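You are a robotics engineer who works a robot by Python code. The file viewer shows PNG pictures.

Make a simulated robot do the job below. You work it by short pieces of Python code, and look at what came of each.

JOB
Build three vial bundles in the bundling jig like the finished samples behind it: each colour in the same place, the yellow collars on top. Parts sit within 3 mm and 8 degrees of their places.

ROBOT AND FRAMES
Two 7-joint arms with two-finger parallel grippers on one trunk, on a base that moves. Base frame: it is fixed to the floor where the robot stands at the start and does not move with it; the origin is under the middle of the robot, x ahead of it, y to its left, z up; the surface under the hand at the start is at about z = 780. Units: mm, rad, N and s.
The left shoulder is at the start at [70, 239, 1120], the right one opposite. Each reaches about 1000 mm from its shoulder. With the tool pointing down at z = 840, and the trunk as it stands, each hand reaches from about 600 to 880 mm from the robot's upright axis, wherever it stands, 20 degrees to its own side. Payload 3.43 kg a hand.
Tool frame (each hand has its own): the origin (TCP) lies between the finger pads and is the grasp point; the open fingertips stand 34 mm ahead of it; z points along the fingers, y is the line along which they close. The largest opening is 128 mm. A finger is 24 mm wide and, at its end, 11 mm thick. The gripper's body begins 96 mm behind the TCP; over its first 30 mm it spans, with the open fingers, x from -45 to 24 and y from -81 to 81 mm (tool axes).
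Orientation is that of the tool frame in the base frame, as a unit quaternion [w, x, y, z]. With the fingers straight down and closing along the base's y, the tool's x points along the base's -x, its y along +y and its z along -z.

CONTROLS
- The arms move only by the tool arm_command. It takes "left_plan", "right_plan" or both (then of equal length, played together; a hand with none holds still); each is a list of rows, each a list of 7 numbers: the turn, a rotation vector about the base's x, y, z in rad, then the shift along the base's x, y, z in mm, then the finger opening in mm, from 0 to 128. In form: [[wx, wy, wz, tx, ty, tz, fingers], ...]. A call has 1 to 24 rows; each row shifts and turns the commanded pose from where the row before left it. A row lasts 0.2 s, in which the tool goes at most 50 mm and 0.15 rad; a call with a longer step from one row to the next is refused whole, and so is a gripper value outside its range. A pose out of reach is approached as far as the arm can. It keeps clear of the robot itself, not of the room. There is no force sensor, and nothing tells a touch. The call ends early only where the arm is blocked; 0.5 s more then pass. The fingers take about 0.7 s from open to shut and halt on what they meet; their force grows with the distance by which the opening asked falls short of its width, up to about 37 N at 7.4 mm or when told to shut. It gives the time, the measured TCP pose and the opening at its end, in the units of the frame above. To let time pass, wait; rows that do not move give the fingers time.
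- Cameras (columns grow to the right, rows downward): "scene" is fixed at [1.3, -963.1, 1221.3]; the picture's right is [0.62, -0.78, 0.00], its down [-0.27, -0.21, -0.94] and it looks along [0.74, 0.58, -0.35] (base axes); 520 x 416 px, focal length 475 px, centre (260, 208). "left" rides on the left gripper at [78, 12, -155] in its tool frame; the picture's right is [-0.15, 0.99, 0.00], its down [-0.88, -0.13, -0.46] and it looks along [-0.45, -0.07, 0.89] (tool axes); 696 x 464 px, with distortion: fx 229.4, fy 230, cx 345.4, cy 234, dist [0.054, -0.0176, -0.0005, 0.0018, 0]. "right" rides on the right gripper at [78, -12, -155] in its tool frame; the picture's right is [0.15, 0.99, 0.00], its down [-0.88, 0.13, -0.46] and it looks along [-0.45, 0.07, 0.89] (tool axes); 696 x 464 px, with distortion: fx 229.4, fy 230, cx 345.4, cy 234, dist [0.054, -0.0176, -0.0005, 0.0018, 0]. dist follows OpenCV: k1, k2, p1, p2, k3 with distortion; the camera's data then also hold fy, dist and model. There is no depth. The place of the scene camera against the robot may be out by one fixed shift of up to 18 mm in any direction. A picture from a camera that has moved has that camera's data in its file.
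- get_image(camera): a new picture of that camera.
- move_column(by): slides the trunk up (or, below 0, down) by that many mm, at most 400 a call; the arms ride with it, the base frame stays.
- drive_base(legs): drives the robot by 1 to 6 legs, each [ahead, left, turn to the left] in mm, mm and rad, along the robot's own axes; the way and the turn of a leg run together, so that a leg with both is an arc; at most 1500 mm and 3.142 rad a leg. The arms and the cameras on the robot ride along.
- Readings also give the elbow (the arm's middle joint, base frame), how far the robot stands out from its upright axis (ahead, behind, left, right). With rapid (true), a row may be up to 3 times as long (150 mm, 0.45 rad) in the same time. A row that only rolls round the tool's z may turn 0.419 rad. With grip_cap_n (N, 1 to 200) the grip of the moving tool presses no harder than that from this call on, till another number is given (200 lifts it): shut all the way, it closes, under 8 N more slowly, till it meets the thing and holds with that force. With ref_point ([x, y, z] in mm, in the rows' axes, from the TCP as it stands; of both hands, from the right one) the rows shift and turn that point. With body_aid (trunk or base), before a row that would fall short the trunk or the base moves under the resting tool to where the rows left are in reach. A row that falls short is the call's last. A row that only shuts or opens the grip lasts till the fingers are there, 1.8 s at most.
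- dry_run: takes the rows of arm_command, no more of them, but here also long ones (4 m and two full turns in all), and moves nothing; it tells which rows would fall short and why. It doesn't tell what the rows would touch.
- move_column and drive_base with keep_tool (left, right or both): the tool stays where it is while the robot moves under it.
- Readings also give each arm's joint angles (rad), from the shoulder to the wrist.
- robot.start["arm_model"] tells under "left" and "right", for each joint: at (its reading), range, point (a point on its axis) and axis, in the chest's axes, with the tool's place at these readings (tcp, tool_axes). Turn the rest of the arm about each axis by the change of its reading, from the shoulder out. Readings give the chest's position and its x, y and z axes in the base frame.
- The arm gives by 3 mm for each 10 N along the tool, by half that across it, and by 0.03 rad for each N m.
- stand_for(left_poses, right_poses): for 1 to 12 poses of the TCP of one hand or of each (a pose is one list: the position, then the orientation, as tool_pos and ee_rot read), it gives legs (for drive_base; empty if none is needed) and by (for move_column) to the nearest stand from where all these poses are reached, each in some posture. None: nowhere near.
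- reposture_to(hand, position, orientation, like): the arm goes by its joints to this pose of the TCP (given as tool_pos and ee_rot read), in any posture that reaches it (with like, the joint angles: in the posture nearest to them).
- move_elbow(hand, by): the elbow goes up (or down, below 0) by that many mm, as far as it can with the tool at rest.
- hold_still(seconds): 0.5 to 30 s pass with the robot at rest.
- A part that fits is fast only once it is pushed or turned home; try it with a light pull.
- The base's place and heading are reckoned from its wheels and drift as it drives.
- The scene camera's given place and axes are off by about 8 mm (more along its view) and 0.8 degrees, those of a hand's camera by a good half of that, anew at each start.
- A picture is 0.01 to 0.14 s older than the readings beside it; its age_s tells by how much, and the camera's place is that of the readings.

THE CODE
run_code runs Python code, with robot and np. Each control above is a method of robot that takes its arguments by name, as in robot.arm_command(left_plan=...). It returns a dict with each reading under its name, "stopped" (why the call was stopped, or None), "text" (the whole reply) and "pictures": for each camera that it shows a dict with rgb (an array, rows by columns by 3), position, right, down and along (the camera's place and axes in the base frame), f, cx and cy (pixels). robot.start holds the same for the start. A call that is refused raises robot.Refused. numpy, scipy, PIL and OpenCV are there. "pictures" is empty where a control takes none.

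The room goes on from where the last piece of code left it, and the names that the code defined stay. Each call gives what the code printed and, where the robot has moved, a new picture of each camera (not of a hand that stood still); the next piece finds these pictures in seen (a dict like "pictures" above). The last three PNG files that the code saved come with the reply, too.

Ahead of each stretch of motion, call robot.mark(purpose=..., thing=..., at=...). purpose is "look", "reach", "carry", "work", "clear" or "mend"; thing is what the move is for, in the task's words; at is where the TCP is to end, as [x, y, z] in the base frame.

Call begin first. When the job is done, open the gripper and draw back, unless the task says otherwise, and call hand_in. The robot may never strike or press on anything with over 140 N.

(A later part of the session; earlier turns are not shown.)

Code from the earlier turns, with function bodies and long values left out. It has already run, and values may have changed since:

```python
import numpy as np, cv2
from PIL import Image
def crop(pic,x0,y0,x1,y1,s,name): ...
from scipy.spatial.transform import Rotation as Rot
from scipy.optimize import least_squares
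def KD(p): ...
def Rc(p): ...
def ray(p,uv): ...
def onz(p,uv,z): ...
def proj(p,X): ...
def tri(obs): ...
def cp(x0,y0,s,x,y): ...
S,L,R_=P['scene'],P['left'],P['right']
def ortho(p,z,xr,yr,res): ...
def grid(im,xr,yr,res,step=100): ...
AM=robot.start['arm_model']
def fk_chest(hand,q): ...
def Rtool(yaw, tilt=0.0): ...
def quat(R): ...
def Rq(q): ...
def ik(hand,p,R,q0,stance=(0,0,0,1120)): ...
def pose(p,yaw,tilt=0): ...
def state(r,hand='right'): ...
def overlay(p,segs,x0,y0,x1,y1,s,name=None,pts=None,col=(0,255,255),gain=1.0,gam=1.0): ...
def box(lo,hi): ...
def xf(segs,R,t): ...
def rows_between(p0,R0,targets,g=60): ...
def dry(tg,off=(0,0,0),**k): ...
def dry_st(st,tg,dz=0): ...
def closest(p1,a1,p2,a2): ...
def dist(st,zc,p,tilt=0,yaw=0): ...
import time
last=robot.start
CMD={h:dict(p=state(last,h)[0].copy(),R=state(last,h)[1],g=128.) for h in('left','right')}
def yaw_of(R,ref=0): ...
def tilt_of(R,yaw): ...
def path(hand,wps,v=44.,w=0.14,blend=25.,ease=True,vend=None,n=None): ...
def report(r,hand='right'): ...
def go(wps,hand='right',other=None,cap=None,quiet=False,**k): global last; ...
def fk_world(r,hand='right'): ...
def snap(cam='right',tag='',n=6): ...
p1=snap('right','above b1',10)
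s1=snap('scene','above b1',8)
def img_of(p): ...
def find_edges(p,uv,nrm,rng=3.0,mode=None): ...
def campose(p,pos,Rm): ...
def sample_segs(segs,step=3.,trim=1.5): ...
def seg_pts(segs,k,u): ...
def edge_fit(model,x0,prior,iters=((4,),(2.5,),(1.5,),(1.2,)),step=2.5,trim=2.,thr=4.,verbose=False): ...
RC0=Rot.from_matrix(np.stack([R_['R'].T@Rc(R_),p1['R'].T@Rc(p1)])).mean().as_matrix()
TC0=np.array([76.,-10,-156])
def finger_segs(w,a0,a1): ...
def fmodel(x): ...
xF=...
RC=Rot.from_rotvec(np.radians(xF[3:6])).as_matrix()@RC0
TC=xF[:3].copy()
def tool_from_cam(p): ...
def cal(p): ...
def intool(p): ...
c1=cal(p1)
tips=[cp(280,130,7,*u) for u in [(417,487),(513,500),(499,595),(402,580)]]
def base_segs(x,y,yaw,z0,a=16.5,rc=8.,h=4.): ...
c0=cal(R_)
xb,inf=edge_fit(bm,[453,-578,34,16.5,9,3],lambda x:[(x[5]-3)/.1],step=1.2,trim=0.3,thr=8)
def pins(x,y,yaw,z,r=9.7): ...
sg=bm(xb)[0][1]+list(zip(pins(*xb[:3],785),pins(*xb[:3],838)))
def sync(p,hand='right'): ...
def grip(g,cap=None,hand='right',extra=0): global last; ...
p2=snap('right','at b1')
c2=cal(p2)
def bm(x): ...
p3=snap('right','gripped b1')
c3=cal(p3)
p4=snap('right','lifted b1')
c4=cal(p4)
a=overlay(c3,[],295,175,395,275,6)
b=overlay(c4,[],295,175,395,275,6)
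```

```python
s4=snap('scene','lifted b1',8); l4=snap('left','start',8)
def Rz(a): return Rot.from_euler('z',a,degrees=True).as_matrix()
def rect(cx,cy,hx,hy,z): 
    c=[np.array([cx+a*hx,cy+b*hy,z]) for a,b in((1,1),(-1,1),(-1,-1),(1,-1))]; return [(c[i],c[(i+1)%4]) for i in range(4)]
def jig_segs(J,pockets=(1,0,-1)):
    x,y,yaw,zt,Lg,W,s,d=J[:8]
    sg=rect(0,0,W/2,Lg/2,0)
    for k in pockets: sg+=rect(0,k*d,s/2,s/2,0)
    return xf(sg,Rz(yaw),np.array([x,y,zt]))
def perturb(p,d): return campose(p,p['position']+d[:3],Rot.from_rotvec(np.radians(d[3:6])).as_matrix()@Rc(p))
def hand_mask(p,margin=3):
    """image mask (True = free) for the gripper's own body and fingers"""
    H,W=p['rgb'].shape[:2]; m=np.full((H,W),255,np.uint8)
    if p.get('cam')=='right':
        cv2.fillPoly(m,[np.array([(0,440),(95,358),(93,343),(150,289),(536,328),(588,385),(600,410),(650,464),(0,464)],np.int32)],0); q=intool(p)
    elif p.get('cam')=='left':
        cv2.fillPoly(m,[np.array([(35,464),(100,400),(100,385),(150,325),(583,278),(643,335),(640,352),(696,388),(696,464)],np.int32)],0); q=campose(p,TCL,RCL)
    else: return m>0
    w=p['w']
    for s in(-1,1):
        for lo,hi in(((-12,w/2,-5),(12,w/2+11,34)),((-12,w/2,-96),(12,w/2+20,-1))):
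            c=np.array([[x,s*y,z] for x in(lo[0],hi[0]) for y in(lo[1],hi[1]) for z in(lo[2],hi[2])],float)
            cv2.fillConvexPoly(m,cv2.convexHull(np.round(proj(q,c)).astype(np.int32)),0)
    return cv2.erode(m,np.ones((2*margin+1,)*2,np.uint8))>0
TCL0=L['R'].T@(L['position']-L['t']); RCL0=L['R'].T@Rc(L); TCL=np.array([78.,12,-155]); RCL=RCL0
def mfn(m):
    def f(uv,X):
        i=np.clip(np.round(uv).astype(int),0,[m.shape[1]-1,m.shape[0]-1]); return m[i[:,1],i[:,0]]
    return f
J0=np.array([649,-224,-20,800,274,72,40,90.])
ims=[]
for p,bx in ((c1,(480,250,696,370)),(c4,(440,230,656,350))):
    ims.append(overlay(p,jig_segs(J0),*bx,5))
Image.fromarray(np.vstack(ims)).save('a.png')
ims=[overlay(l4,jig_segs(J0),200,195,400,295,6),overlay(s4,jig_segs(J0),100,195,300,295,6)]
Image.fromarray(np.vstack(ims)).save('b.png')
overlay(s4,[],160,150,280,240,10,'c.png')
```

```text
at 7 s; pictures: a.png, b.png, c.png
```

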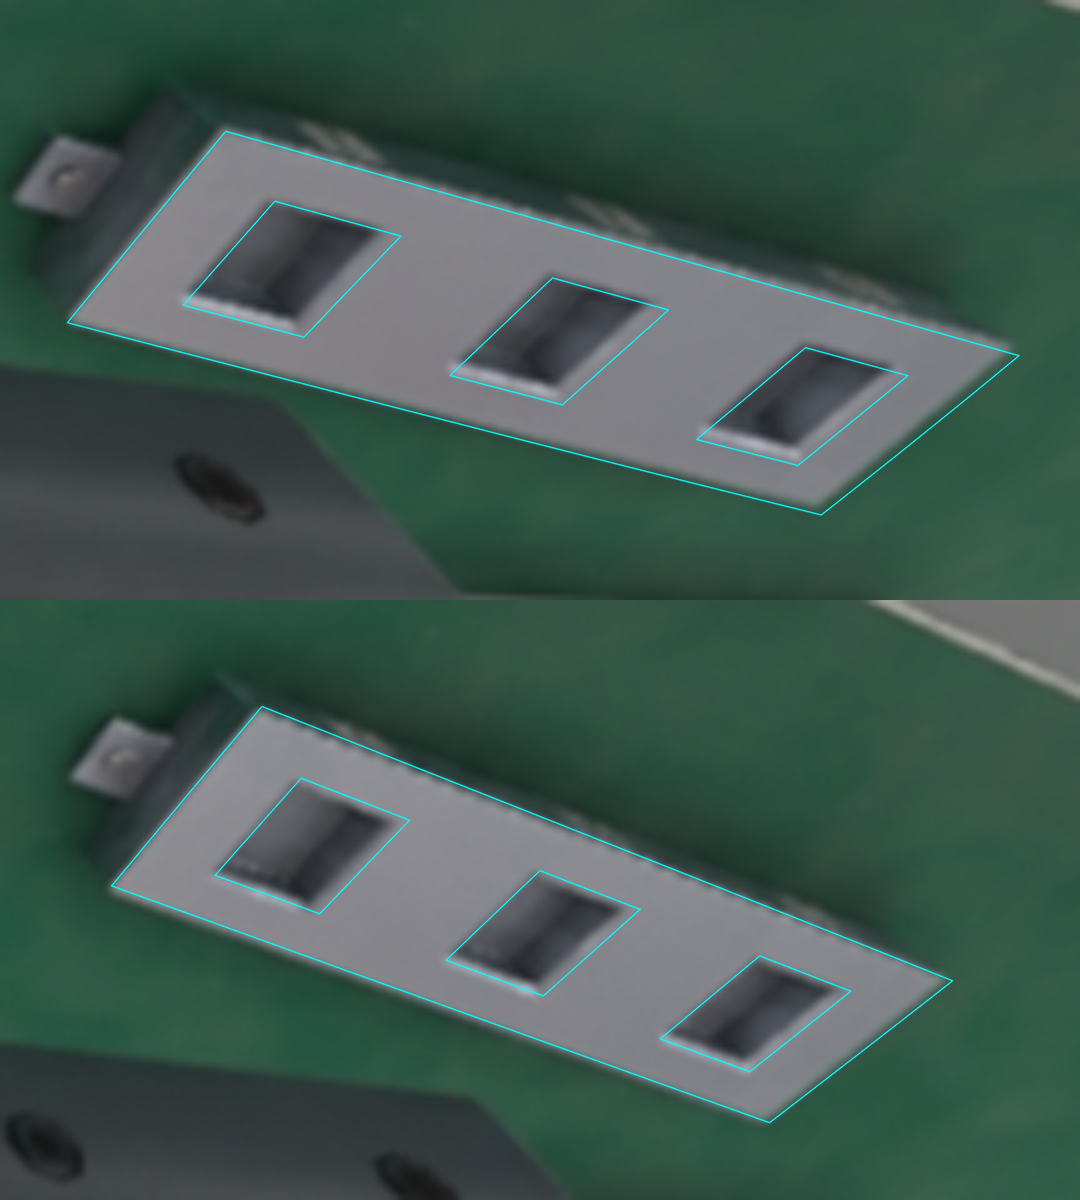

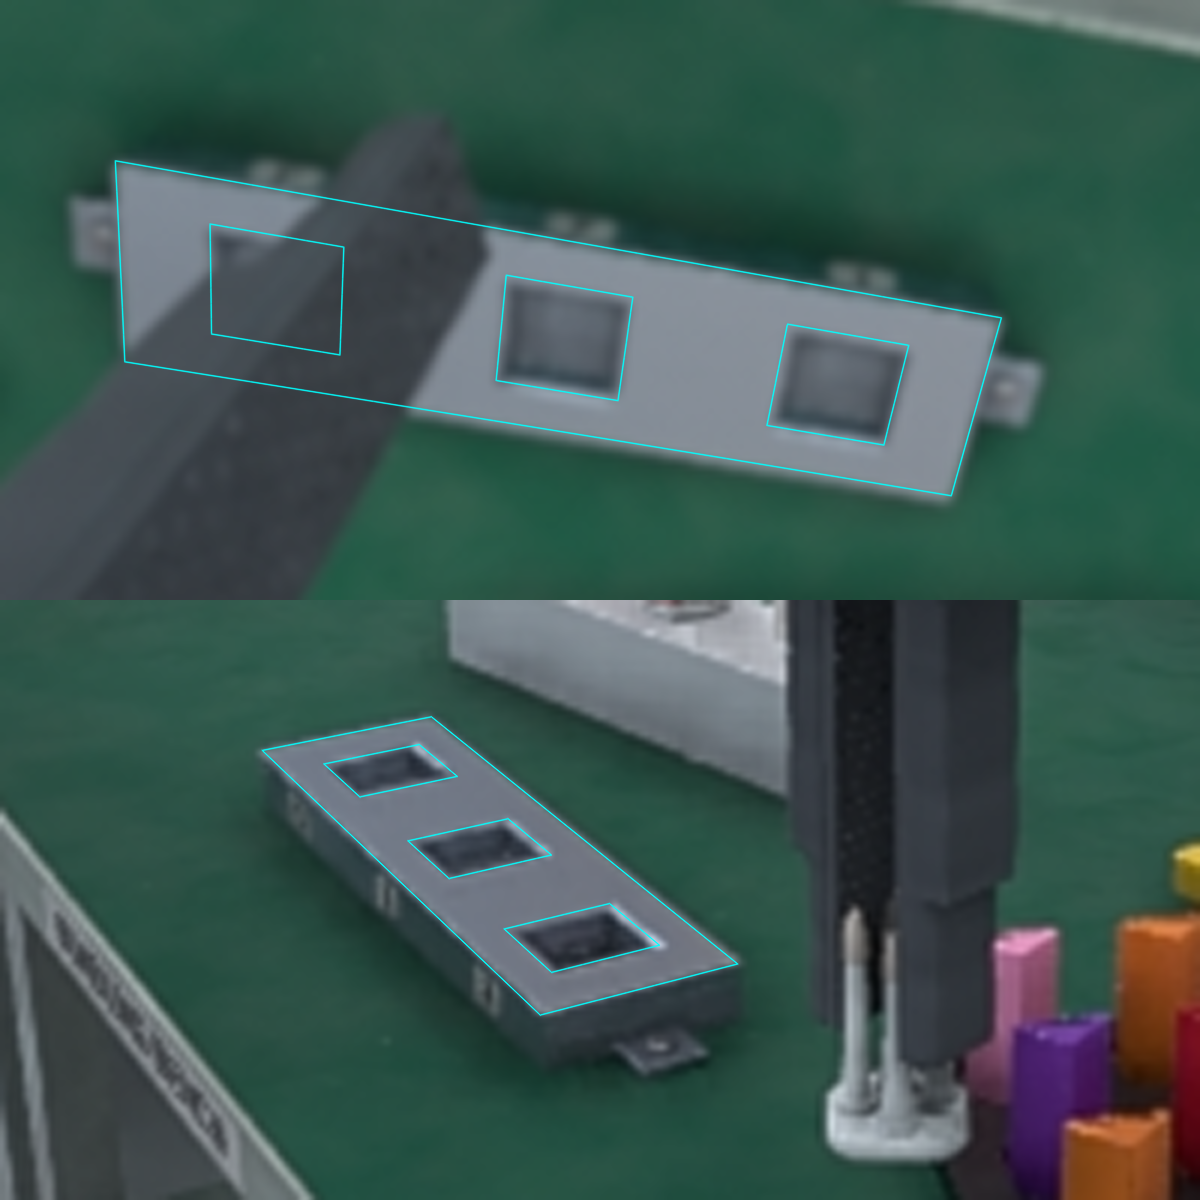

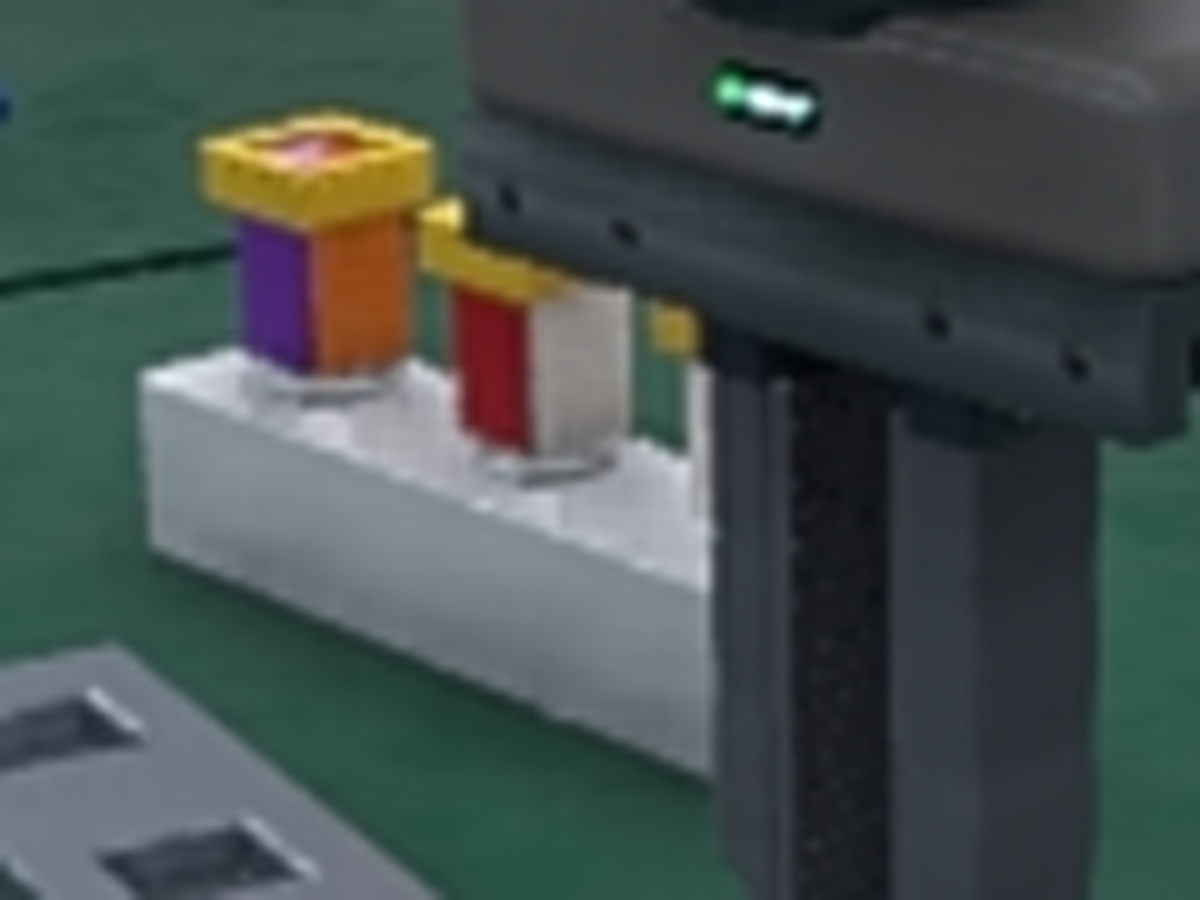

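```python
def ik2(hand,p,R,q0,stance):
    Rb=Rz(stance[2]); pc=Rb.T@(np.array(p)-np.array([stance[0],stance[1],stance[3]])); Rcx=Rb.T@R
    lo,hi=np.array(AM[hand]['range']).T; mid=(lo+hi)/2; hw=(hi-lo)/2
    def f(q):
        a,b,_=fk_chest(hand,q)
        return np.r_[a-pc,200*Rot.from_matrix(b@Rcx.T).as_rotvec(),1.5*((q-mid)/hw)**5,0.05*(q-q0)]
    r=least_squares(f,np.clip(q0,lo+.02,hi-.02),bounds=(lo+.01,hi-.01))
    return r.x,np.linalg.norm(r.fun[:6])
qN=np.array([1.0,0.7,-0.9,1.8,1.2,-1.7,0.3])
tests=[('p3',(618,-309,845),25,0),('p3',(618,-309,950),-20,0),('p3',(618,-309,950),160,0),('p1',(680,-139,950),-20,0),('p1',(680,-139,880),70,0),('vn',(570,-570,865),-38,0),('vn',(570,-570,940),142,0),('mid',(600,-440,945),50,0),
 ('b2',(980,-446,840),0,0),('b2',(980,-446,930),0,0),('c3',(917,-737,818),-20,0),('c2',(1015,-625,818),-20,0),('c2',(1015,-625,818),-20,15)]
for st in [(165,-150,3,1220),(160,-170,4,1200)]:
    print(st,563-(0.942*st[0]-0.335*st[1]))
    for n,p,y,tl in tests:
        q0=qN.copy(); q0[6]=1.0-np.radians(y+20)
        q,e=ik2('right',p,Rtool(y,tl),q0,st); print('  ',n,p,y,q,round(e,1),int(dist(st,st[3],p,tl,y)))
mL=hand_mask(l4)
for pos,y,tl in [((690,150,960),0,0),((660,150,960),-20,0),((700,170,960),-40,0),((700,130,930),-90,25),((640,130,930),-70,30)]:
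    Rt=Rtool(y,tl); q=campose(l4,np.array(pos)+Rt@TCL,Rt@RCL)
    uv=proj(q,np.array([[680,-139,850],[649,-224,850],[618,-309,850],[618,-309,800],[840,-70,880],[822,-245,880]],float))
    print(pos,y,tl,uv.round().tolist(),[bool(0<u<696 and 0<v<464 and mL[int(v),int(u)]) for u,v in uv])
```

```text
(165, -150, 3, 1220) 357.32000000000005
   p3 (618, -309, 845) 25 [ 1.36  0.76 -1.76  2.22  1.25 -1.4   1.12] 0.0 406
   p3 (618, -309, 950) -20 [ 1.64  0.77 -1.78  2.29  1.51 -1.42  1.92] 0.0 383
   p3 (618, -309, 950) 160 [ 1.65  0.77 -1.78  2.29  1.51 -1.41 -1.22] 0.0 383
   p1 (680, -139, 950) -20 [ 1.66  0.33 -1.78  1.91  1.59 -1.37  1.97] 0.0 501
   p1 (680, -139, 880) 70 [ 1.5   0.33 -1.78  1.87  1.44 -1.37  0.4 ] 0.0 510
   vn (570, -570, 865) -38 [ 1.03  1.46 -1.38  2.26  1.3  -1.34  1.54] 0.0 394
   vn (570, -570, 940) 142 [ 1.32  1.5  -1.46  2.31  1.47 -1.48 -1.61] 0.0 378
   mid (600, -440, 945) 50 [ 1.59  1.15 -1.73  2.36  1.48 -1.46  0.39] 0.0 362
   b2 (980, -446, 840) 0 [ 1.36  0.38 -1.54  0.57  1.51 -1.39  0.24] 0.0 752
   b2 (980, -446, 930) 0 [ 1.52  0.45 -1.67  0.71  1.63 -1.46  0.31] 0.0 741
   c3 (917, -737, 818) -20 [ 1.25  0.57 -0.73  0.18  0.88 -1.39 -0.06] 7.3 778
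   c2 (1015, -625, 818) -20 [ 1.28  0.4  -0.82  0.17  0.9  -1.27  0.13] 38.2 825
   c2 (1015, -625, 818) -20 [ 1.28  0.44 -1.14  0.24  1.17 -1.13  0.19] 0.2 767
(160, -170, 4, 1200) 355.33
   p3 (618, -309, 845) 25 [ 1.42  0.73 -1.77  2.23  1.3  -1.4   1.16] 0.0 404
   p3 (618, -309, 950) -20 [ 1.7   0.74 -1.78  2.28  1.56 -1.41  1.95] 0.0 386
   p3 (618, -309, 950) 160 [ 1.7   0.74 -1.78  2.28  1.57 -1.41 -1.19] 0.0 386
   p1 (680, -139, 950) -20 [ 1.7   0.31 -1.78  1.88  1.64 -1.37  1.97] 0.0 510
   p1 (680, -139, 880) 70 [ 1.54  0.3  -1.77  1.85  1.49 -1.37  0.41] 0.0 517
   vn (570, -570, 865) -38 [ 1.14  1.45 -1.44  2.3   1.33 -1.38  1.6 ] 0.0 381
   vn (570, -570, 940) 142 [ 1.46  1.48 -1.54  2.34  1.51 -1.52 -1.55] 0.0 368
   mid (600, -440, 945) 50 [ 1.66  1.11 -1.76  2.37  1.53 -1.47  0.45] 0.0 359
   b2 (980, -446, 840) 0 [ 1.4   0.4  -1.58  0.62  1.54 -1.4   0.29] 0.0 748
   b2 (980, -446, 930) 0 [ 1.56  0.44 -1.69  0.72  1.66 -1.48  0.34] 0.0 739
   c3 (917, -737, 818) -20 [ 1.32  0.63 -1.38  0.25  1.48 -1.39  0.03] 0.2 767
   c2 (1015, -625, 818) -20 [ 1.31  0.4  -0.9   0.17  0.97 -1.31  0.15] 32.6 817
   c2 (1015, -625, 818) -20 [ 1.28  0.54 -1.27  0.48  1.23 -1.18  0.36] 0.0 758
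(690, 150, 960) 0 0 [[108.0, 216.0], [26.0, 202.0], [-47.0, 188.0], [-1.0, 176.0], [206.0, 323.0], [79.0, 328.0]] [True, True, False, False, False, True]
(660, 150, 960) -20 0 [[178.0, 294.0], [119.0, 302.0], [62.0, 309.0], [94.0, 287.0], [277.0, 360.0], [184.0, 388.0]] [False, True, True, True, False, False]
(700, 170, 960) -40 0 [[207.0, 325.0], [165.0, 344.0], [127.0, 362.0], [149.0, 337.0], [311.0, 364.0], [243.0, 408.0]] [False, False, False, False, False, False]
(700, 130, 930) -90 25 [[351.0, 288.0], [342.0, 306.0], [334.0, 320.0], [334.0, 301.0], [452.0, 276.0], [425.0, 316.0]] [True, False, False, True, True, False]
(640, 130, 930) -70 30 [[332.0, 277.0], [311.0, 292.0], [295.0, 304.0], [296.0, 285.0], [429.0, 279.0], [384.0, 308.0]] [True, True, True, True, True, False]
at 7 s; pictures: none, as the robot has not moved
```

```python
robot.mark(purpose='carry',thing='white pin base',at=[684,-691,1015])
last=robot.move_column(by=80); print(last['stopped'])
last=robot.drive_base(legs=[[160,-170,0.073]]); print(last['text'])
for h in CMD:
    t,Rt,w=state(last,h); CMD[h].update(p=t,R=Rt,yaw=yaw_of(Rt,CMD[h]['yaw']))
p5=snap('right','after drive'); l5=snap('left','after drive',10); s5=snap('scene','after drive',8)
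overlay(l5,[],290,250,470,340,7,'a.png')
```

```text
None
time: 10.9
left_tool_pos: [686.4, -222.8, 1108.1]
left_ee_rot: [-0.001, -0.036, 0.999, 0.001]
left_gripper_width: 128.2
left_joint angles: [1.702, 0.052, -1.337, 1.648, -1.421, 1.799, -1.513]
left_elbow: [643.3, 104.8, 1262.3]
right_tool_pos: [690.6, -684.2, 1014.2]
right_ee_rot: [0.002, 0.008, 1.0, 0.0]
right_gripper_width: 18.5
right_joint angles: [-0.379, 1.936, 0.201, 1.848, 1.847, -1.288, 0.433]
right_elbow: [369.9, -781.9, 1338.5]
trunk travel left (down, up): [-681.0, 259.0]
robot x, y, heading: [167.1, -159.0, 0.073]
stands out: [583.0, 299.0, 306.0, 720.0]
chest position: [173.4, -162.6, 1200.8]
chest axes: [[0.9972, 0.0741, -0.0032], [-0.0741, 0.9973, 0.002], [0.0033, -0.0017, 1.0]]
at 11 s; pictures: scene, right, left, a.png
```

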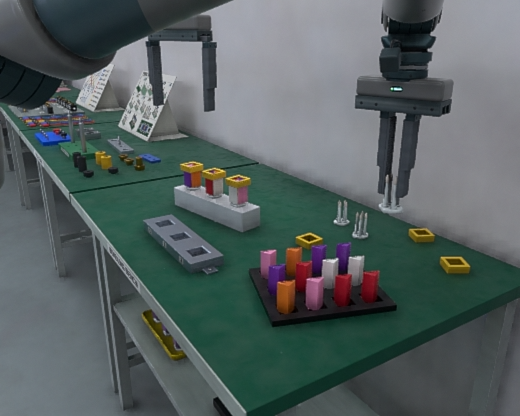

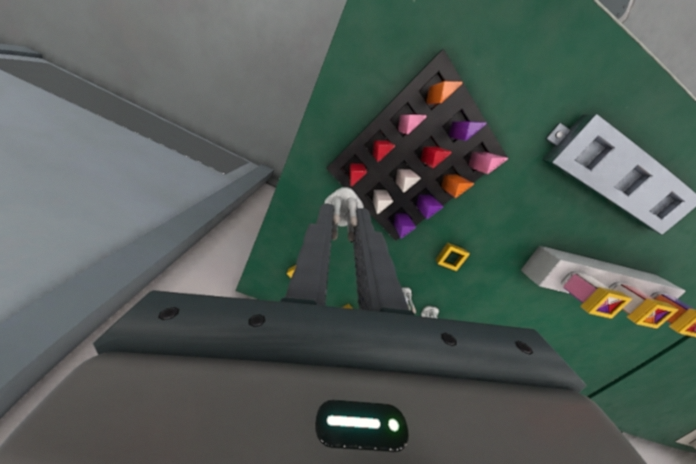

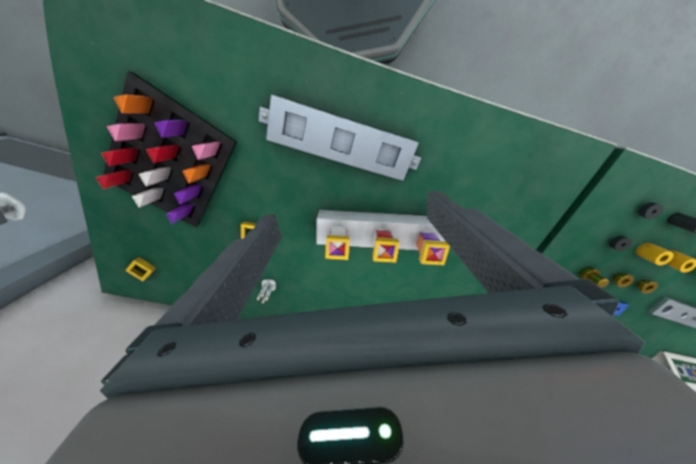

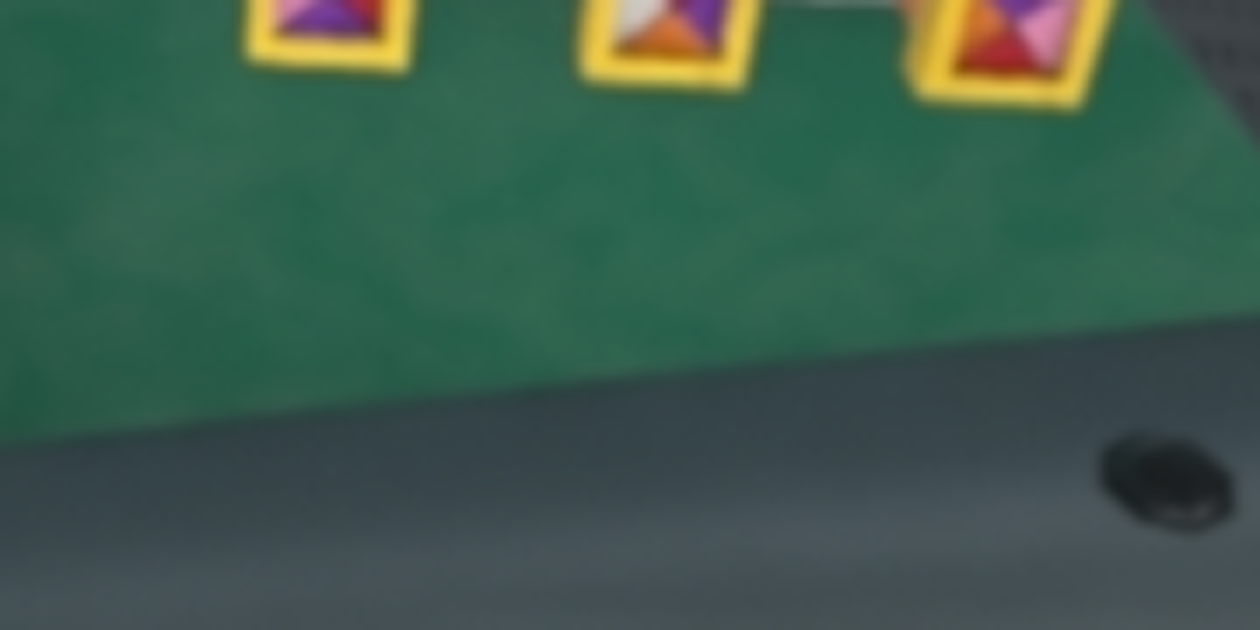

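```python
overlay(l5,[],305,200,465,280,8,'a.png')
c5=cal(p5)
overlay(c5,[],320,40,520,280,5,'b.png',gam=0.8)
overlay(s5,[],160,150,280,240,10,'c.png')
```

```text
at 11 s; pictures: a.png, b.png, c.png
```

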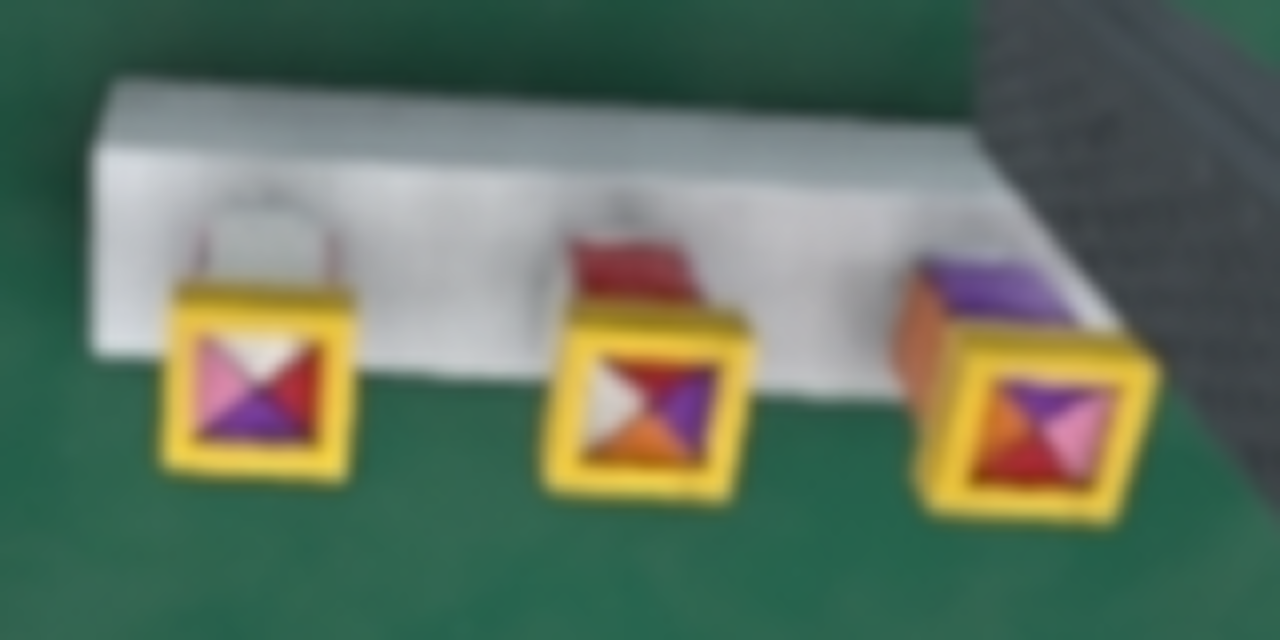

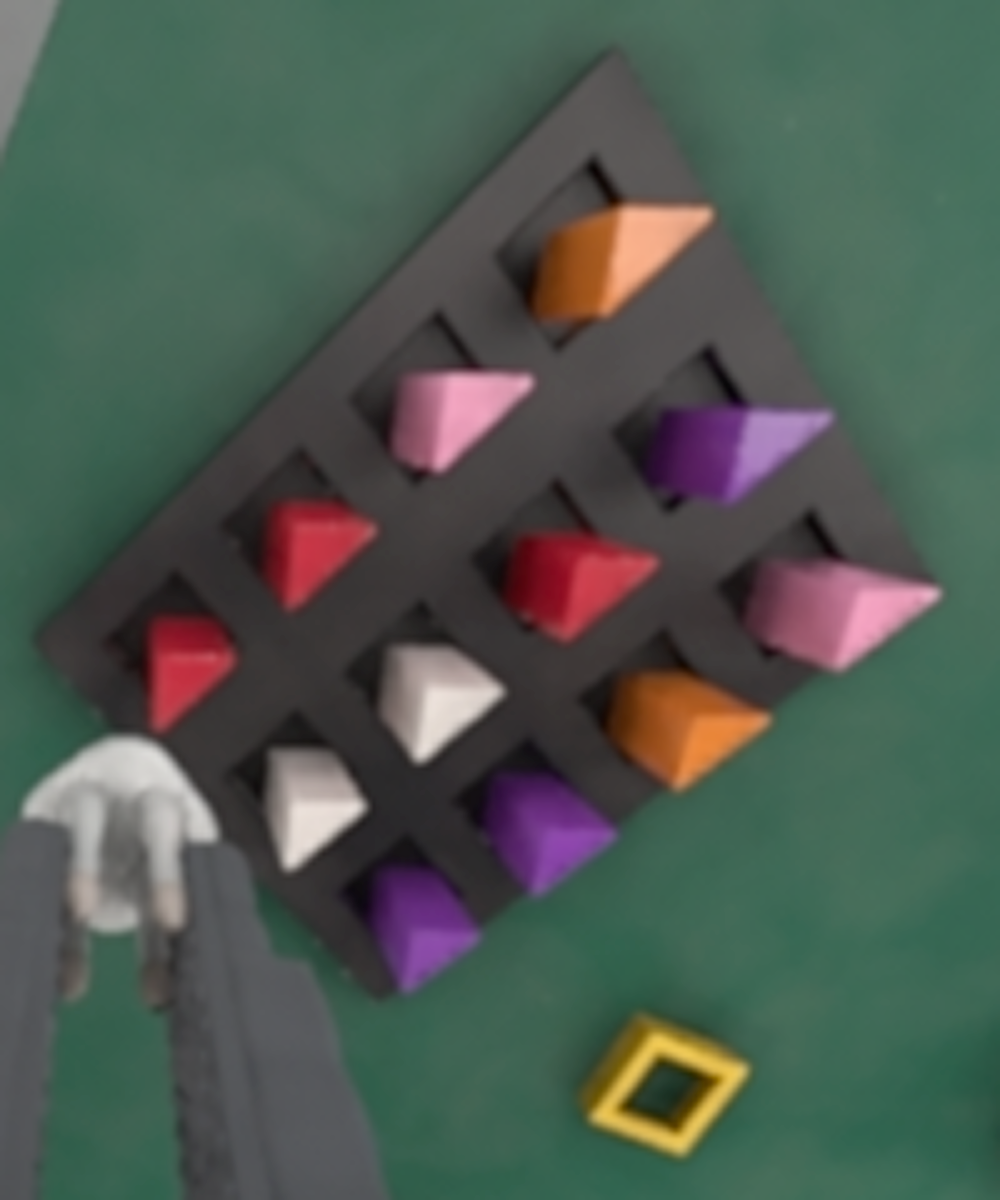

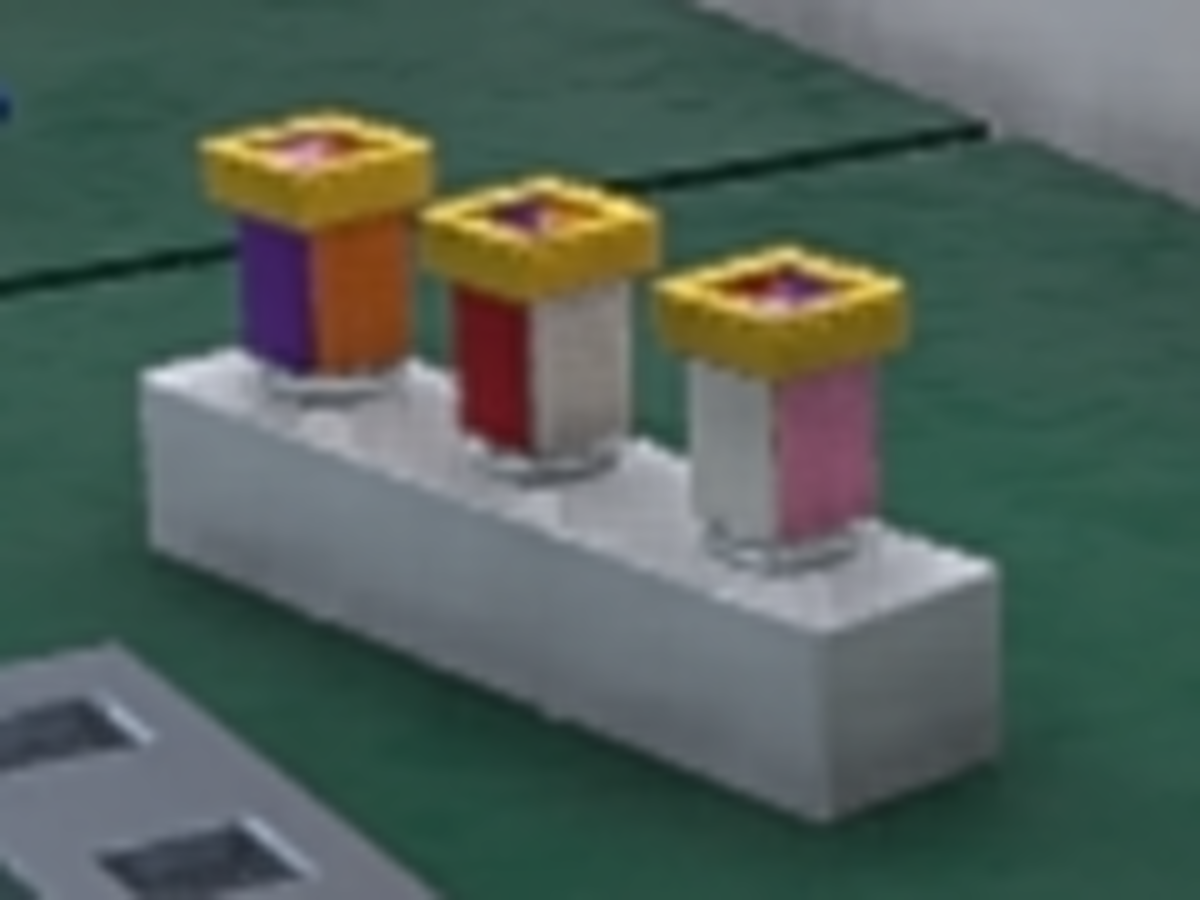

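```python
def prism_planes(poly,z0,z1):
    poly=np.array(poly,float)[:,:2]; c=poly.mean(0); N=[[0,0,1],[0,0,-1]]; d=[z1,-z0]
    for i in range(len(poly)):
        e=poly[(i+1)%len(poly)]-poly[i]; n=np.array([e[1],-e[0]])/np.linalg.norm(e)
        if n@(poly[i]-c)<0: n=-n
        N.append([n[0],n[1],0]); d.append(n@poly[i])
    return np.array(N,float),np.array(d,float)
def visible(o,X,solids,shr=0.4):
    vis=np.ones(len(X),bool); Dv=X-o
    for N,d in solids:
        num=(d-shr)-N@o; den=Dv@N.T
        with np.errstate(divide='ignore',invalid='ignore'): tt=num/den
        t0=np.where(den<0,tt,-np.inf).max(1); t1=np.where(den>0,tt,np.inf).min(1)
        vis&=~((t0<t1)&(t0<1)&(t1>0))
    return vis
def vial_poly(x,y,ad,h=17.,a=17.):
    """x,y: middle of the flat outer face; ad: direction (deg) towards the apex"""
    u=np.array([np.cos(np.radians(ad)),np.sin(np.radians(ad))]); v=np.array([-u[1],u[0]]); c=np.array([x,y])
    return np.array([c+h*v,c+a*u,c-h*v])
def prism_segs(poly,zt,down=0):
    P3=np.c_[poly,np.full(len(poly),zt)]; sg=[(P3[i],P3[(i+1)%len(P3)]) for i in range(len(P3))]
    if down: sg+=[(p,p-[0,0,down]) for p in P3]
    return sg
COL=[['orange','pink','red','red'],['purple','red','white','white'],['pink','orange','purple','purple']]
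def tray_vials(T):
    x,y,yaw,px,py=T[:5]; out=[]
    for r in range(3):
        for c in range(4):
            v=Rz(yaw)[:2,:2]@[(c-1.5)*px,(r-1)*py]; out.append([x+v[0],y+v[1],yaw-90])
    return np.array(out)
# rough vial tops from the right and left pictures
cl5=campose(l5,l5['position']-Rc(l5)@RCL0.T@(TCL0-TCL),Rc(l5))
for z in (835,840,845):
    print(z,[onz(c5,cp(320,40,5,*u),z)[:2].round(1).tolist() for u in [(715,211),(622,206),(605,320),(238,658),(150,657),(158,735),(942,594),(863,571),(838,671)]])
print([onz(c5,cp(320,40,5,*u),788)[:2].round(1).tolist() for u in [(615,48),(35,640),(380,1000)]])
print([onz(cl5,u,800)[:2].round(1).tolist() for u in [(270,95),(418,141),(404,180),(266,139)]])
print([onz(c5,u,800)[:2].round(1).tolist() for u in [(597,115),(552,163),(663,233)]])
print(tri([(c5,cp(320,40,5,622,206)),(s5,cp(220,180,5,327,527))]))
```

```text
835 [[559.3, -558.1], [560.9, -580.4], [583.8, -576.5], [676.1, -652.4], [679.1, -677.4], [701.0, -671.9], [635.8, -463.9], [632.6, -487.7], [659.0, -482.9]]
840 [[560.1, -560.1], [561.7, -582.1], [584.2, -578.3], [675.1, -653.1], [678.0, -677.7], [699.7, -672.2], [635.5, -467.4], [632.3, -490.8], [658.3, -486.1]]
845 [[560.8, -562.2], [562.4, -583.8], [584.6, -580.1], [674.1, -653.7], [677.0, -678.0], [698.3, -672.6], [635.1, -470.9], [631.9, -493.9], [657.6, -489.3]]
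[[522.0, -577.5], [688.3, -712.5], [803.5, -570.7]]
[[569.6, -342.5], [660.5, -85.6], [730.7, -107.6], [636.4, -365.7]]
[[569.3, -345.6], [637.3, -371.5], [725.2, -117.6]]
(array([ 559.79, -577.66,  837.74]), [array([ 3.5, -1.1]), array([2.1, 1. ])])
at 11 s; pictures: none, as the robot has not moved
```

```python
def table_segs(Tb):
    # front edge & right edge of the green top: corner (x,y), yaw
    x,y,yaw,z=Tb; Rr=Rz(yaw); o=np.array([x,y,z])
    return [(o+Rr@[0,10,0],o+Rr@[0,800,0])]
def vis_fn(p,solids,m=None):
    m=hand_mask(p) if m is None else m; f=mfn(m); o=np.array(p['position'],float)
    return lambda uv,X: f(uv,X)&visible(o,X,solids)
V0=tray_vials([671.5,-571.,-39.3,49,55])
for z in (840,):
    sg=sum([prism_segs(vial_poly(*v,16,16),z) for v in V0],[])+xf(rect(0,0,107.5,91,0),Rz(-39),np.array([662.8,-574,788]))
    a=overlay(c5,sg,320,40,520,250,4); b=overlay(cl5,sg,70,50,270,260,4); Image.fromarray(np.hstack([a,b])).save('a.png')
    overlay(s5,sg,230,225,410,335,6,'b.png')
```

```text
at 11 s; pictures: a.png, b.png
```

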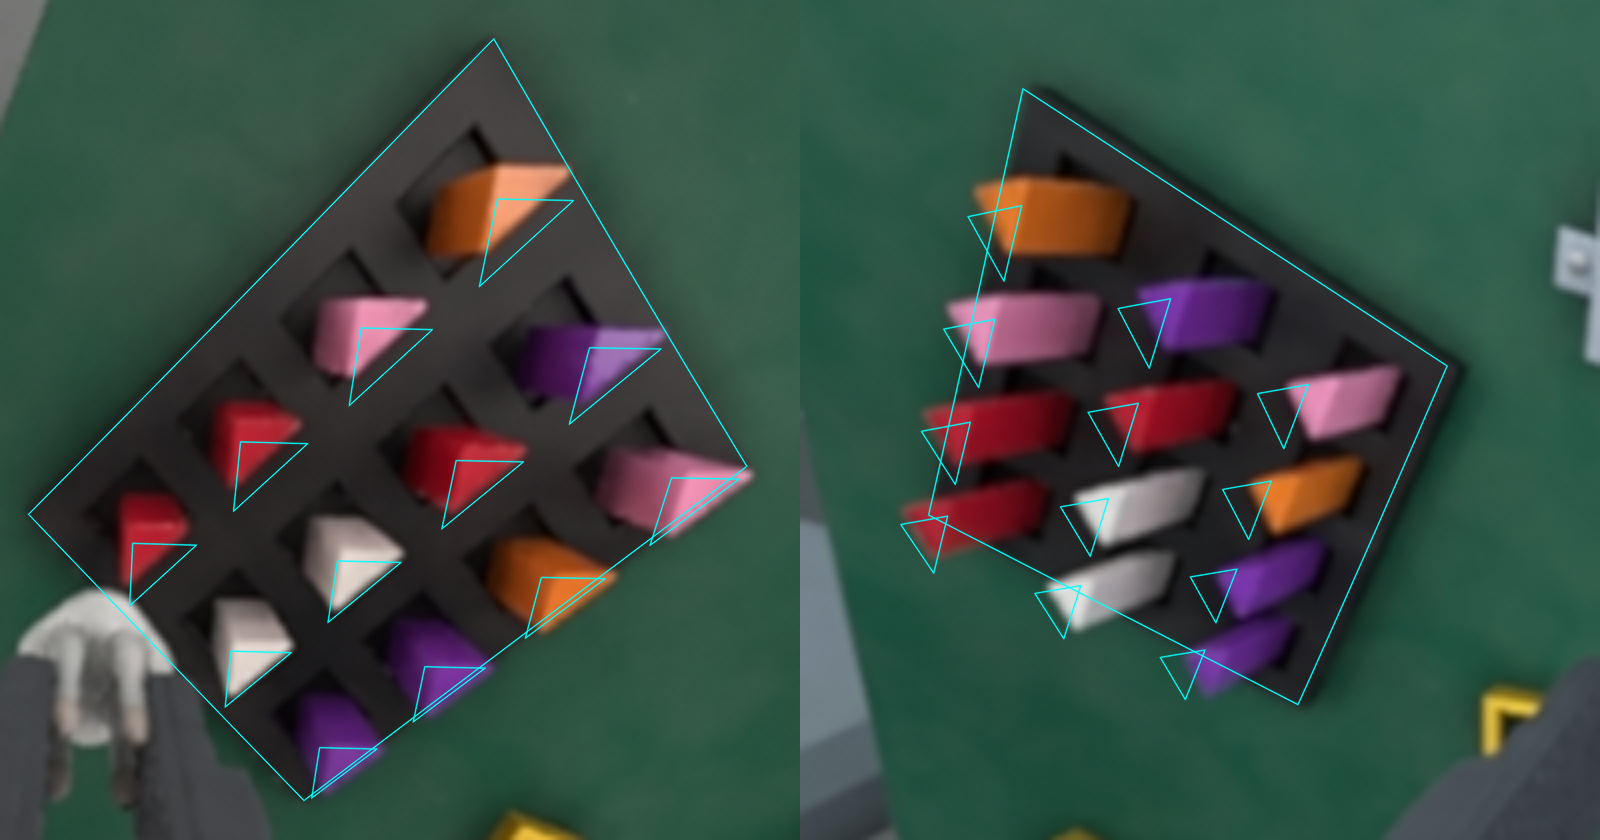

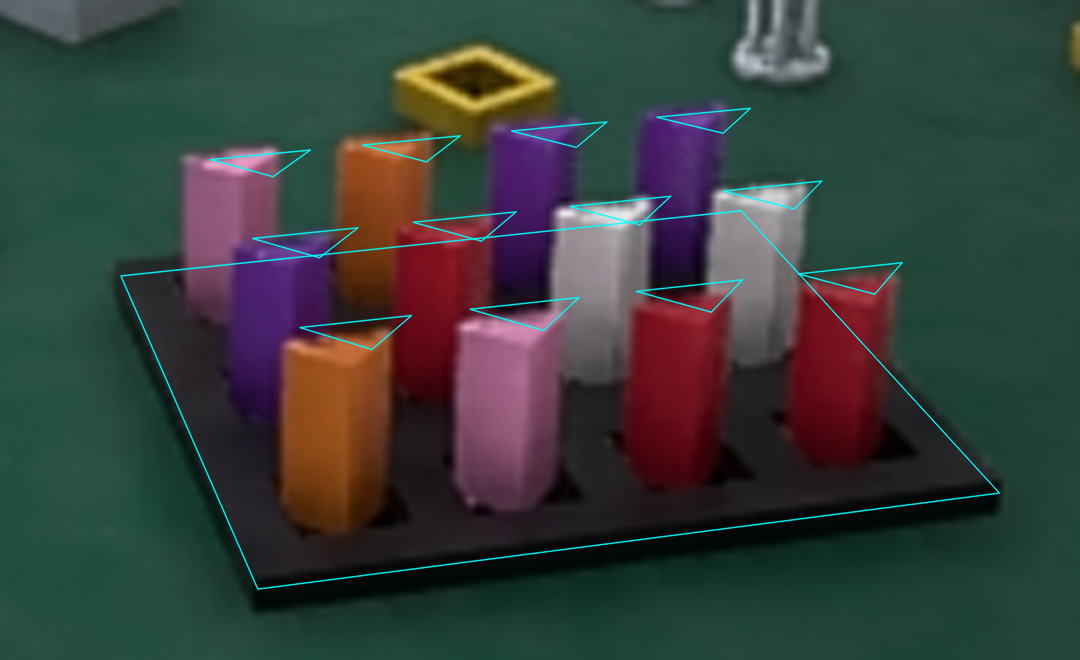

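```python
def jig_segs(J,pockets=()):
    x,y,yaw,zt,Lg,W,s,d=J[:8]
    sg=rect(0,0,W/2,Lg/2,0)
    for k in pockets: sg+=rect(0,k*d,s/2,s/2,0)
    return xf(sg,Rz(yaw),np.array([x,y,zt]))
def tray_segs(T): return xf(rect(0,0,T[4]/2,T[5]/2,0),Rz(T[2]),np.array([T[0],T[1],T[3]]))
V0=tray_vials([667.3,-569.7,-39.2,49.5,59.5])
pics=[c5,cl5,s5,c0,c4]
masks=[hand_mask(p) for p in pics]
masks[0][180:230,320:368]=False; masks[4][180:230,320:368]=False
def unpack(x): return x[0:8],x[8:14],x[14:17],x[17:53].reshape(12,3),x[53:].reshape(-1,6)
def wm(x):
    J,T,VG,V,C=unpack(x)
    polys=[vial_poly(*v,VG[1],VG[2]) for v in V]
    sg=jig_segs(J)+tray_segs(T)+sum([prism_segs(p,VG[0],30) for p in polys],[])
    sol=[prism_planes(p,785,VG[0]) for p in polys]
    out=[]
    for p,d,m in zip(pics,C,masks):
        q=perturb(p,d); out.append((q,sg,vis_fn(q,sol,m)))
    return out
C0=np.zeros((5,6)); C0[2,:3]=[-3,-3,0]; C0[3,:2]=C0[4,:2]=[0,-2.5]
x0=np.r_[649,-226,-20,800,274,72,40,90, 662.8,-574,-39,788,215,182, 840,15,15,V0.ravel(),C0.ravel()]
sig=np.array([[.7,.7,.7,.2,.2,.2],[3,3,3,.5,.5,.5],[10,10,10,.8,.8,.8],[4,4,.8,.2,.2,.4],[4,4,.8,.2,.2,.4]])
def wprior(x):
    J,T,VG,V,C=unpack(x)
    return np.r_[(C/sig).ravel(),(J[6]-40),(J[7]-90),(V[:,2]-T[2]+90)/2,(C[3,:2]-C[4,:2])/1.2]
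t0=time.time()
xw,inf=edge_fit(wm,x0,wprior,iters=((4,),(3,),(2,),(1.3,)),step=3.5,trim=2.5,thr=4)
print(time.time()-t0,inf['rms'],inf['n'])
for a,b in zip(unpack(xw),unpack(inf['sd'])): print(a,'\n sd',b.max(0) if b.ndim>1 else b)
M=wm(xw)
a=overlay(M[0][0],M[0][1],320,40,520,250,4); b=overlay(M[1][0],M[1][1],70,50,270,260,4); Image.fromarray(np.hstack([a,b])).save('a.png')
overlay(M[2][0],M[2][1],130,205,410,335,5,'b.png')
```

```text
27.294724464416504 [0.15, 0.18, 0.15, 0.22, 0.06] [736, 820, 806, 562, 253]
[ 647.27 -226.85  -19.84  797.29  273.92   73.44   40.     90.  ] 
 sd [1.34 2.14 0.14 1.75 1.28 0.34 1.   1.  ]
[ 662.83 -569.09  -39.03  786.07  222.13  188.71] 
 sd [0.91 0.86 0.14 1.79 1.02 0.86]
[833.85  15.63  17.54] 
 sd [1.59 0.08 0.11]
[[ 570.62 -565.45 -129.47]
 [ 609.5  -596.91 -126.79]
 [ 648.9  -629.22 -128.28]
 [ 687.9  -661.65 -126.55]
 [ 608.49 -518.64 -128.38]
 [ 647.84 -550.42 -129.41]
 [ 687.48 -582.1  -128.83]
 [ 727.03 -614.02 -130.1 ]
 [ 646.66 -471.31 -128.28]
 [ 686.21 -503.4  -128.36]
 [ 725.62 -535.16 -127.83]
 [ 764.7  -567.52 -127.28]] 
 sd [1.18 1.14 0.9 ]
[[ 0.33  0.25  0.14  0.15  0.13  0.05]
 [ 0.19 -2.61 -1.54  0.11  0.31  0.36]
 [-5.01  4.59 -2.83 -0.05  0.05 -0.43]
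 [-5.04 -1.84  0.12 -0.01 -0.1  -0.3 ]
 [-5.1  -2.55 -0.18 -0.05  0.03 -0.22]] 
 sd [2.96 2.14 1.04 0.07 0.11 0.14]
at 11 s; pictures: a.png, b.png
```

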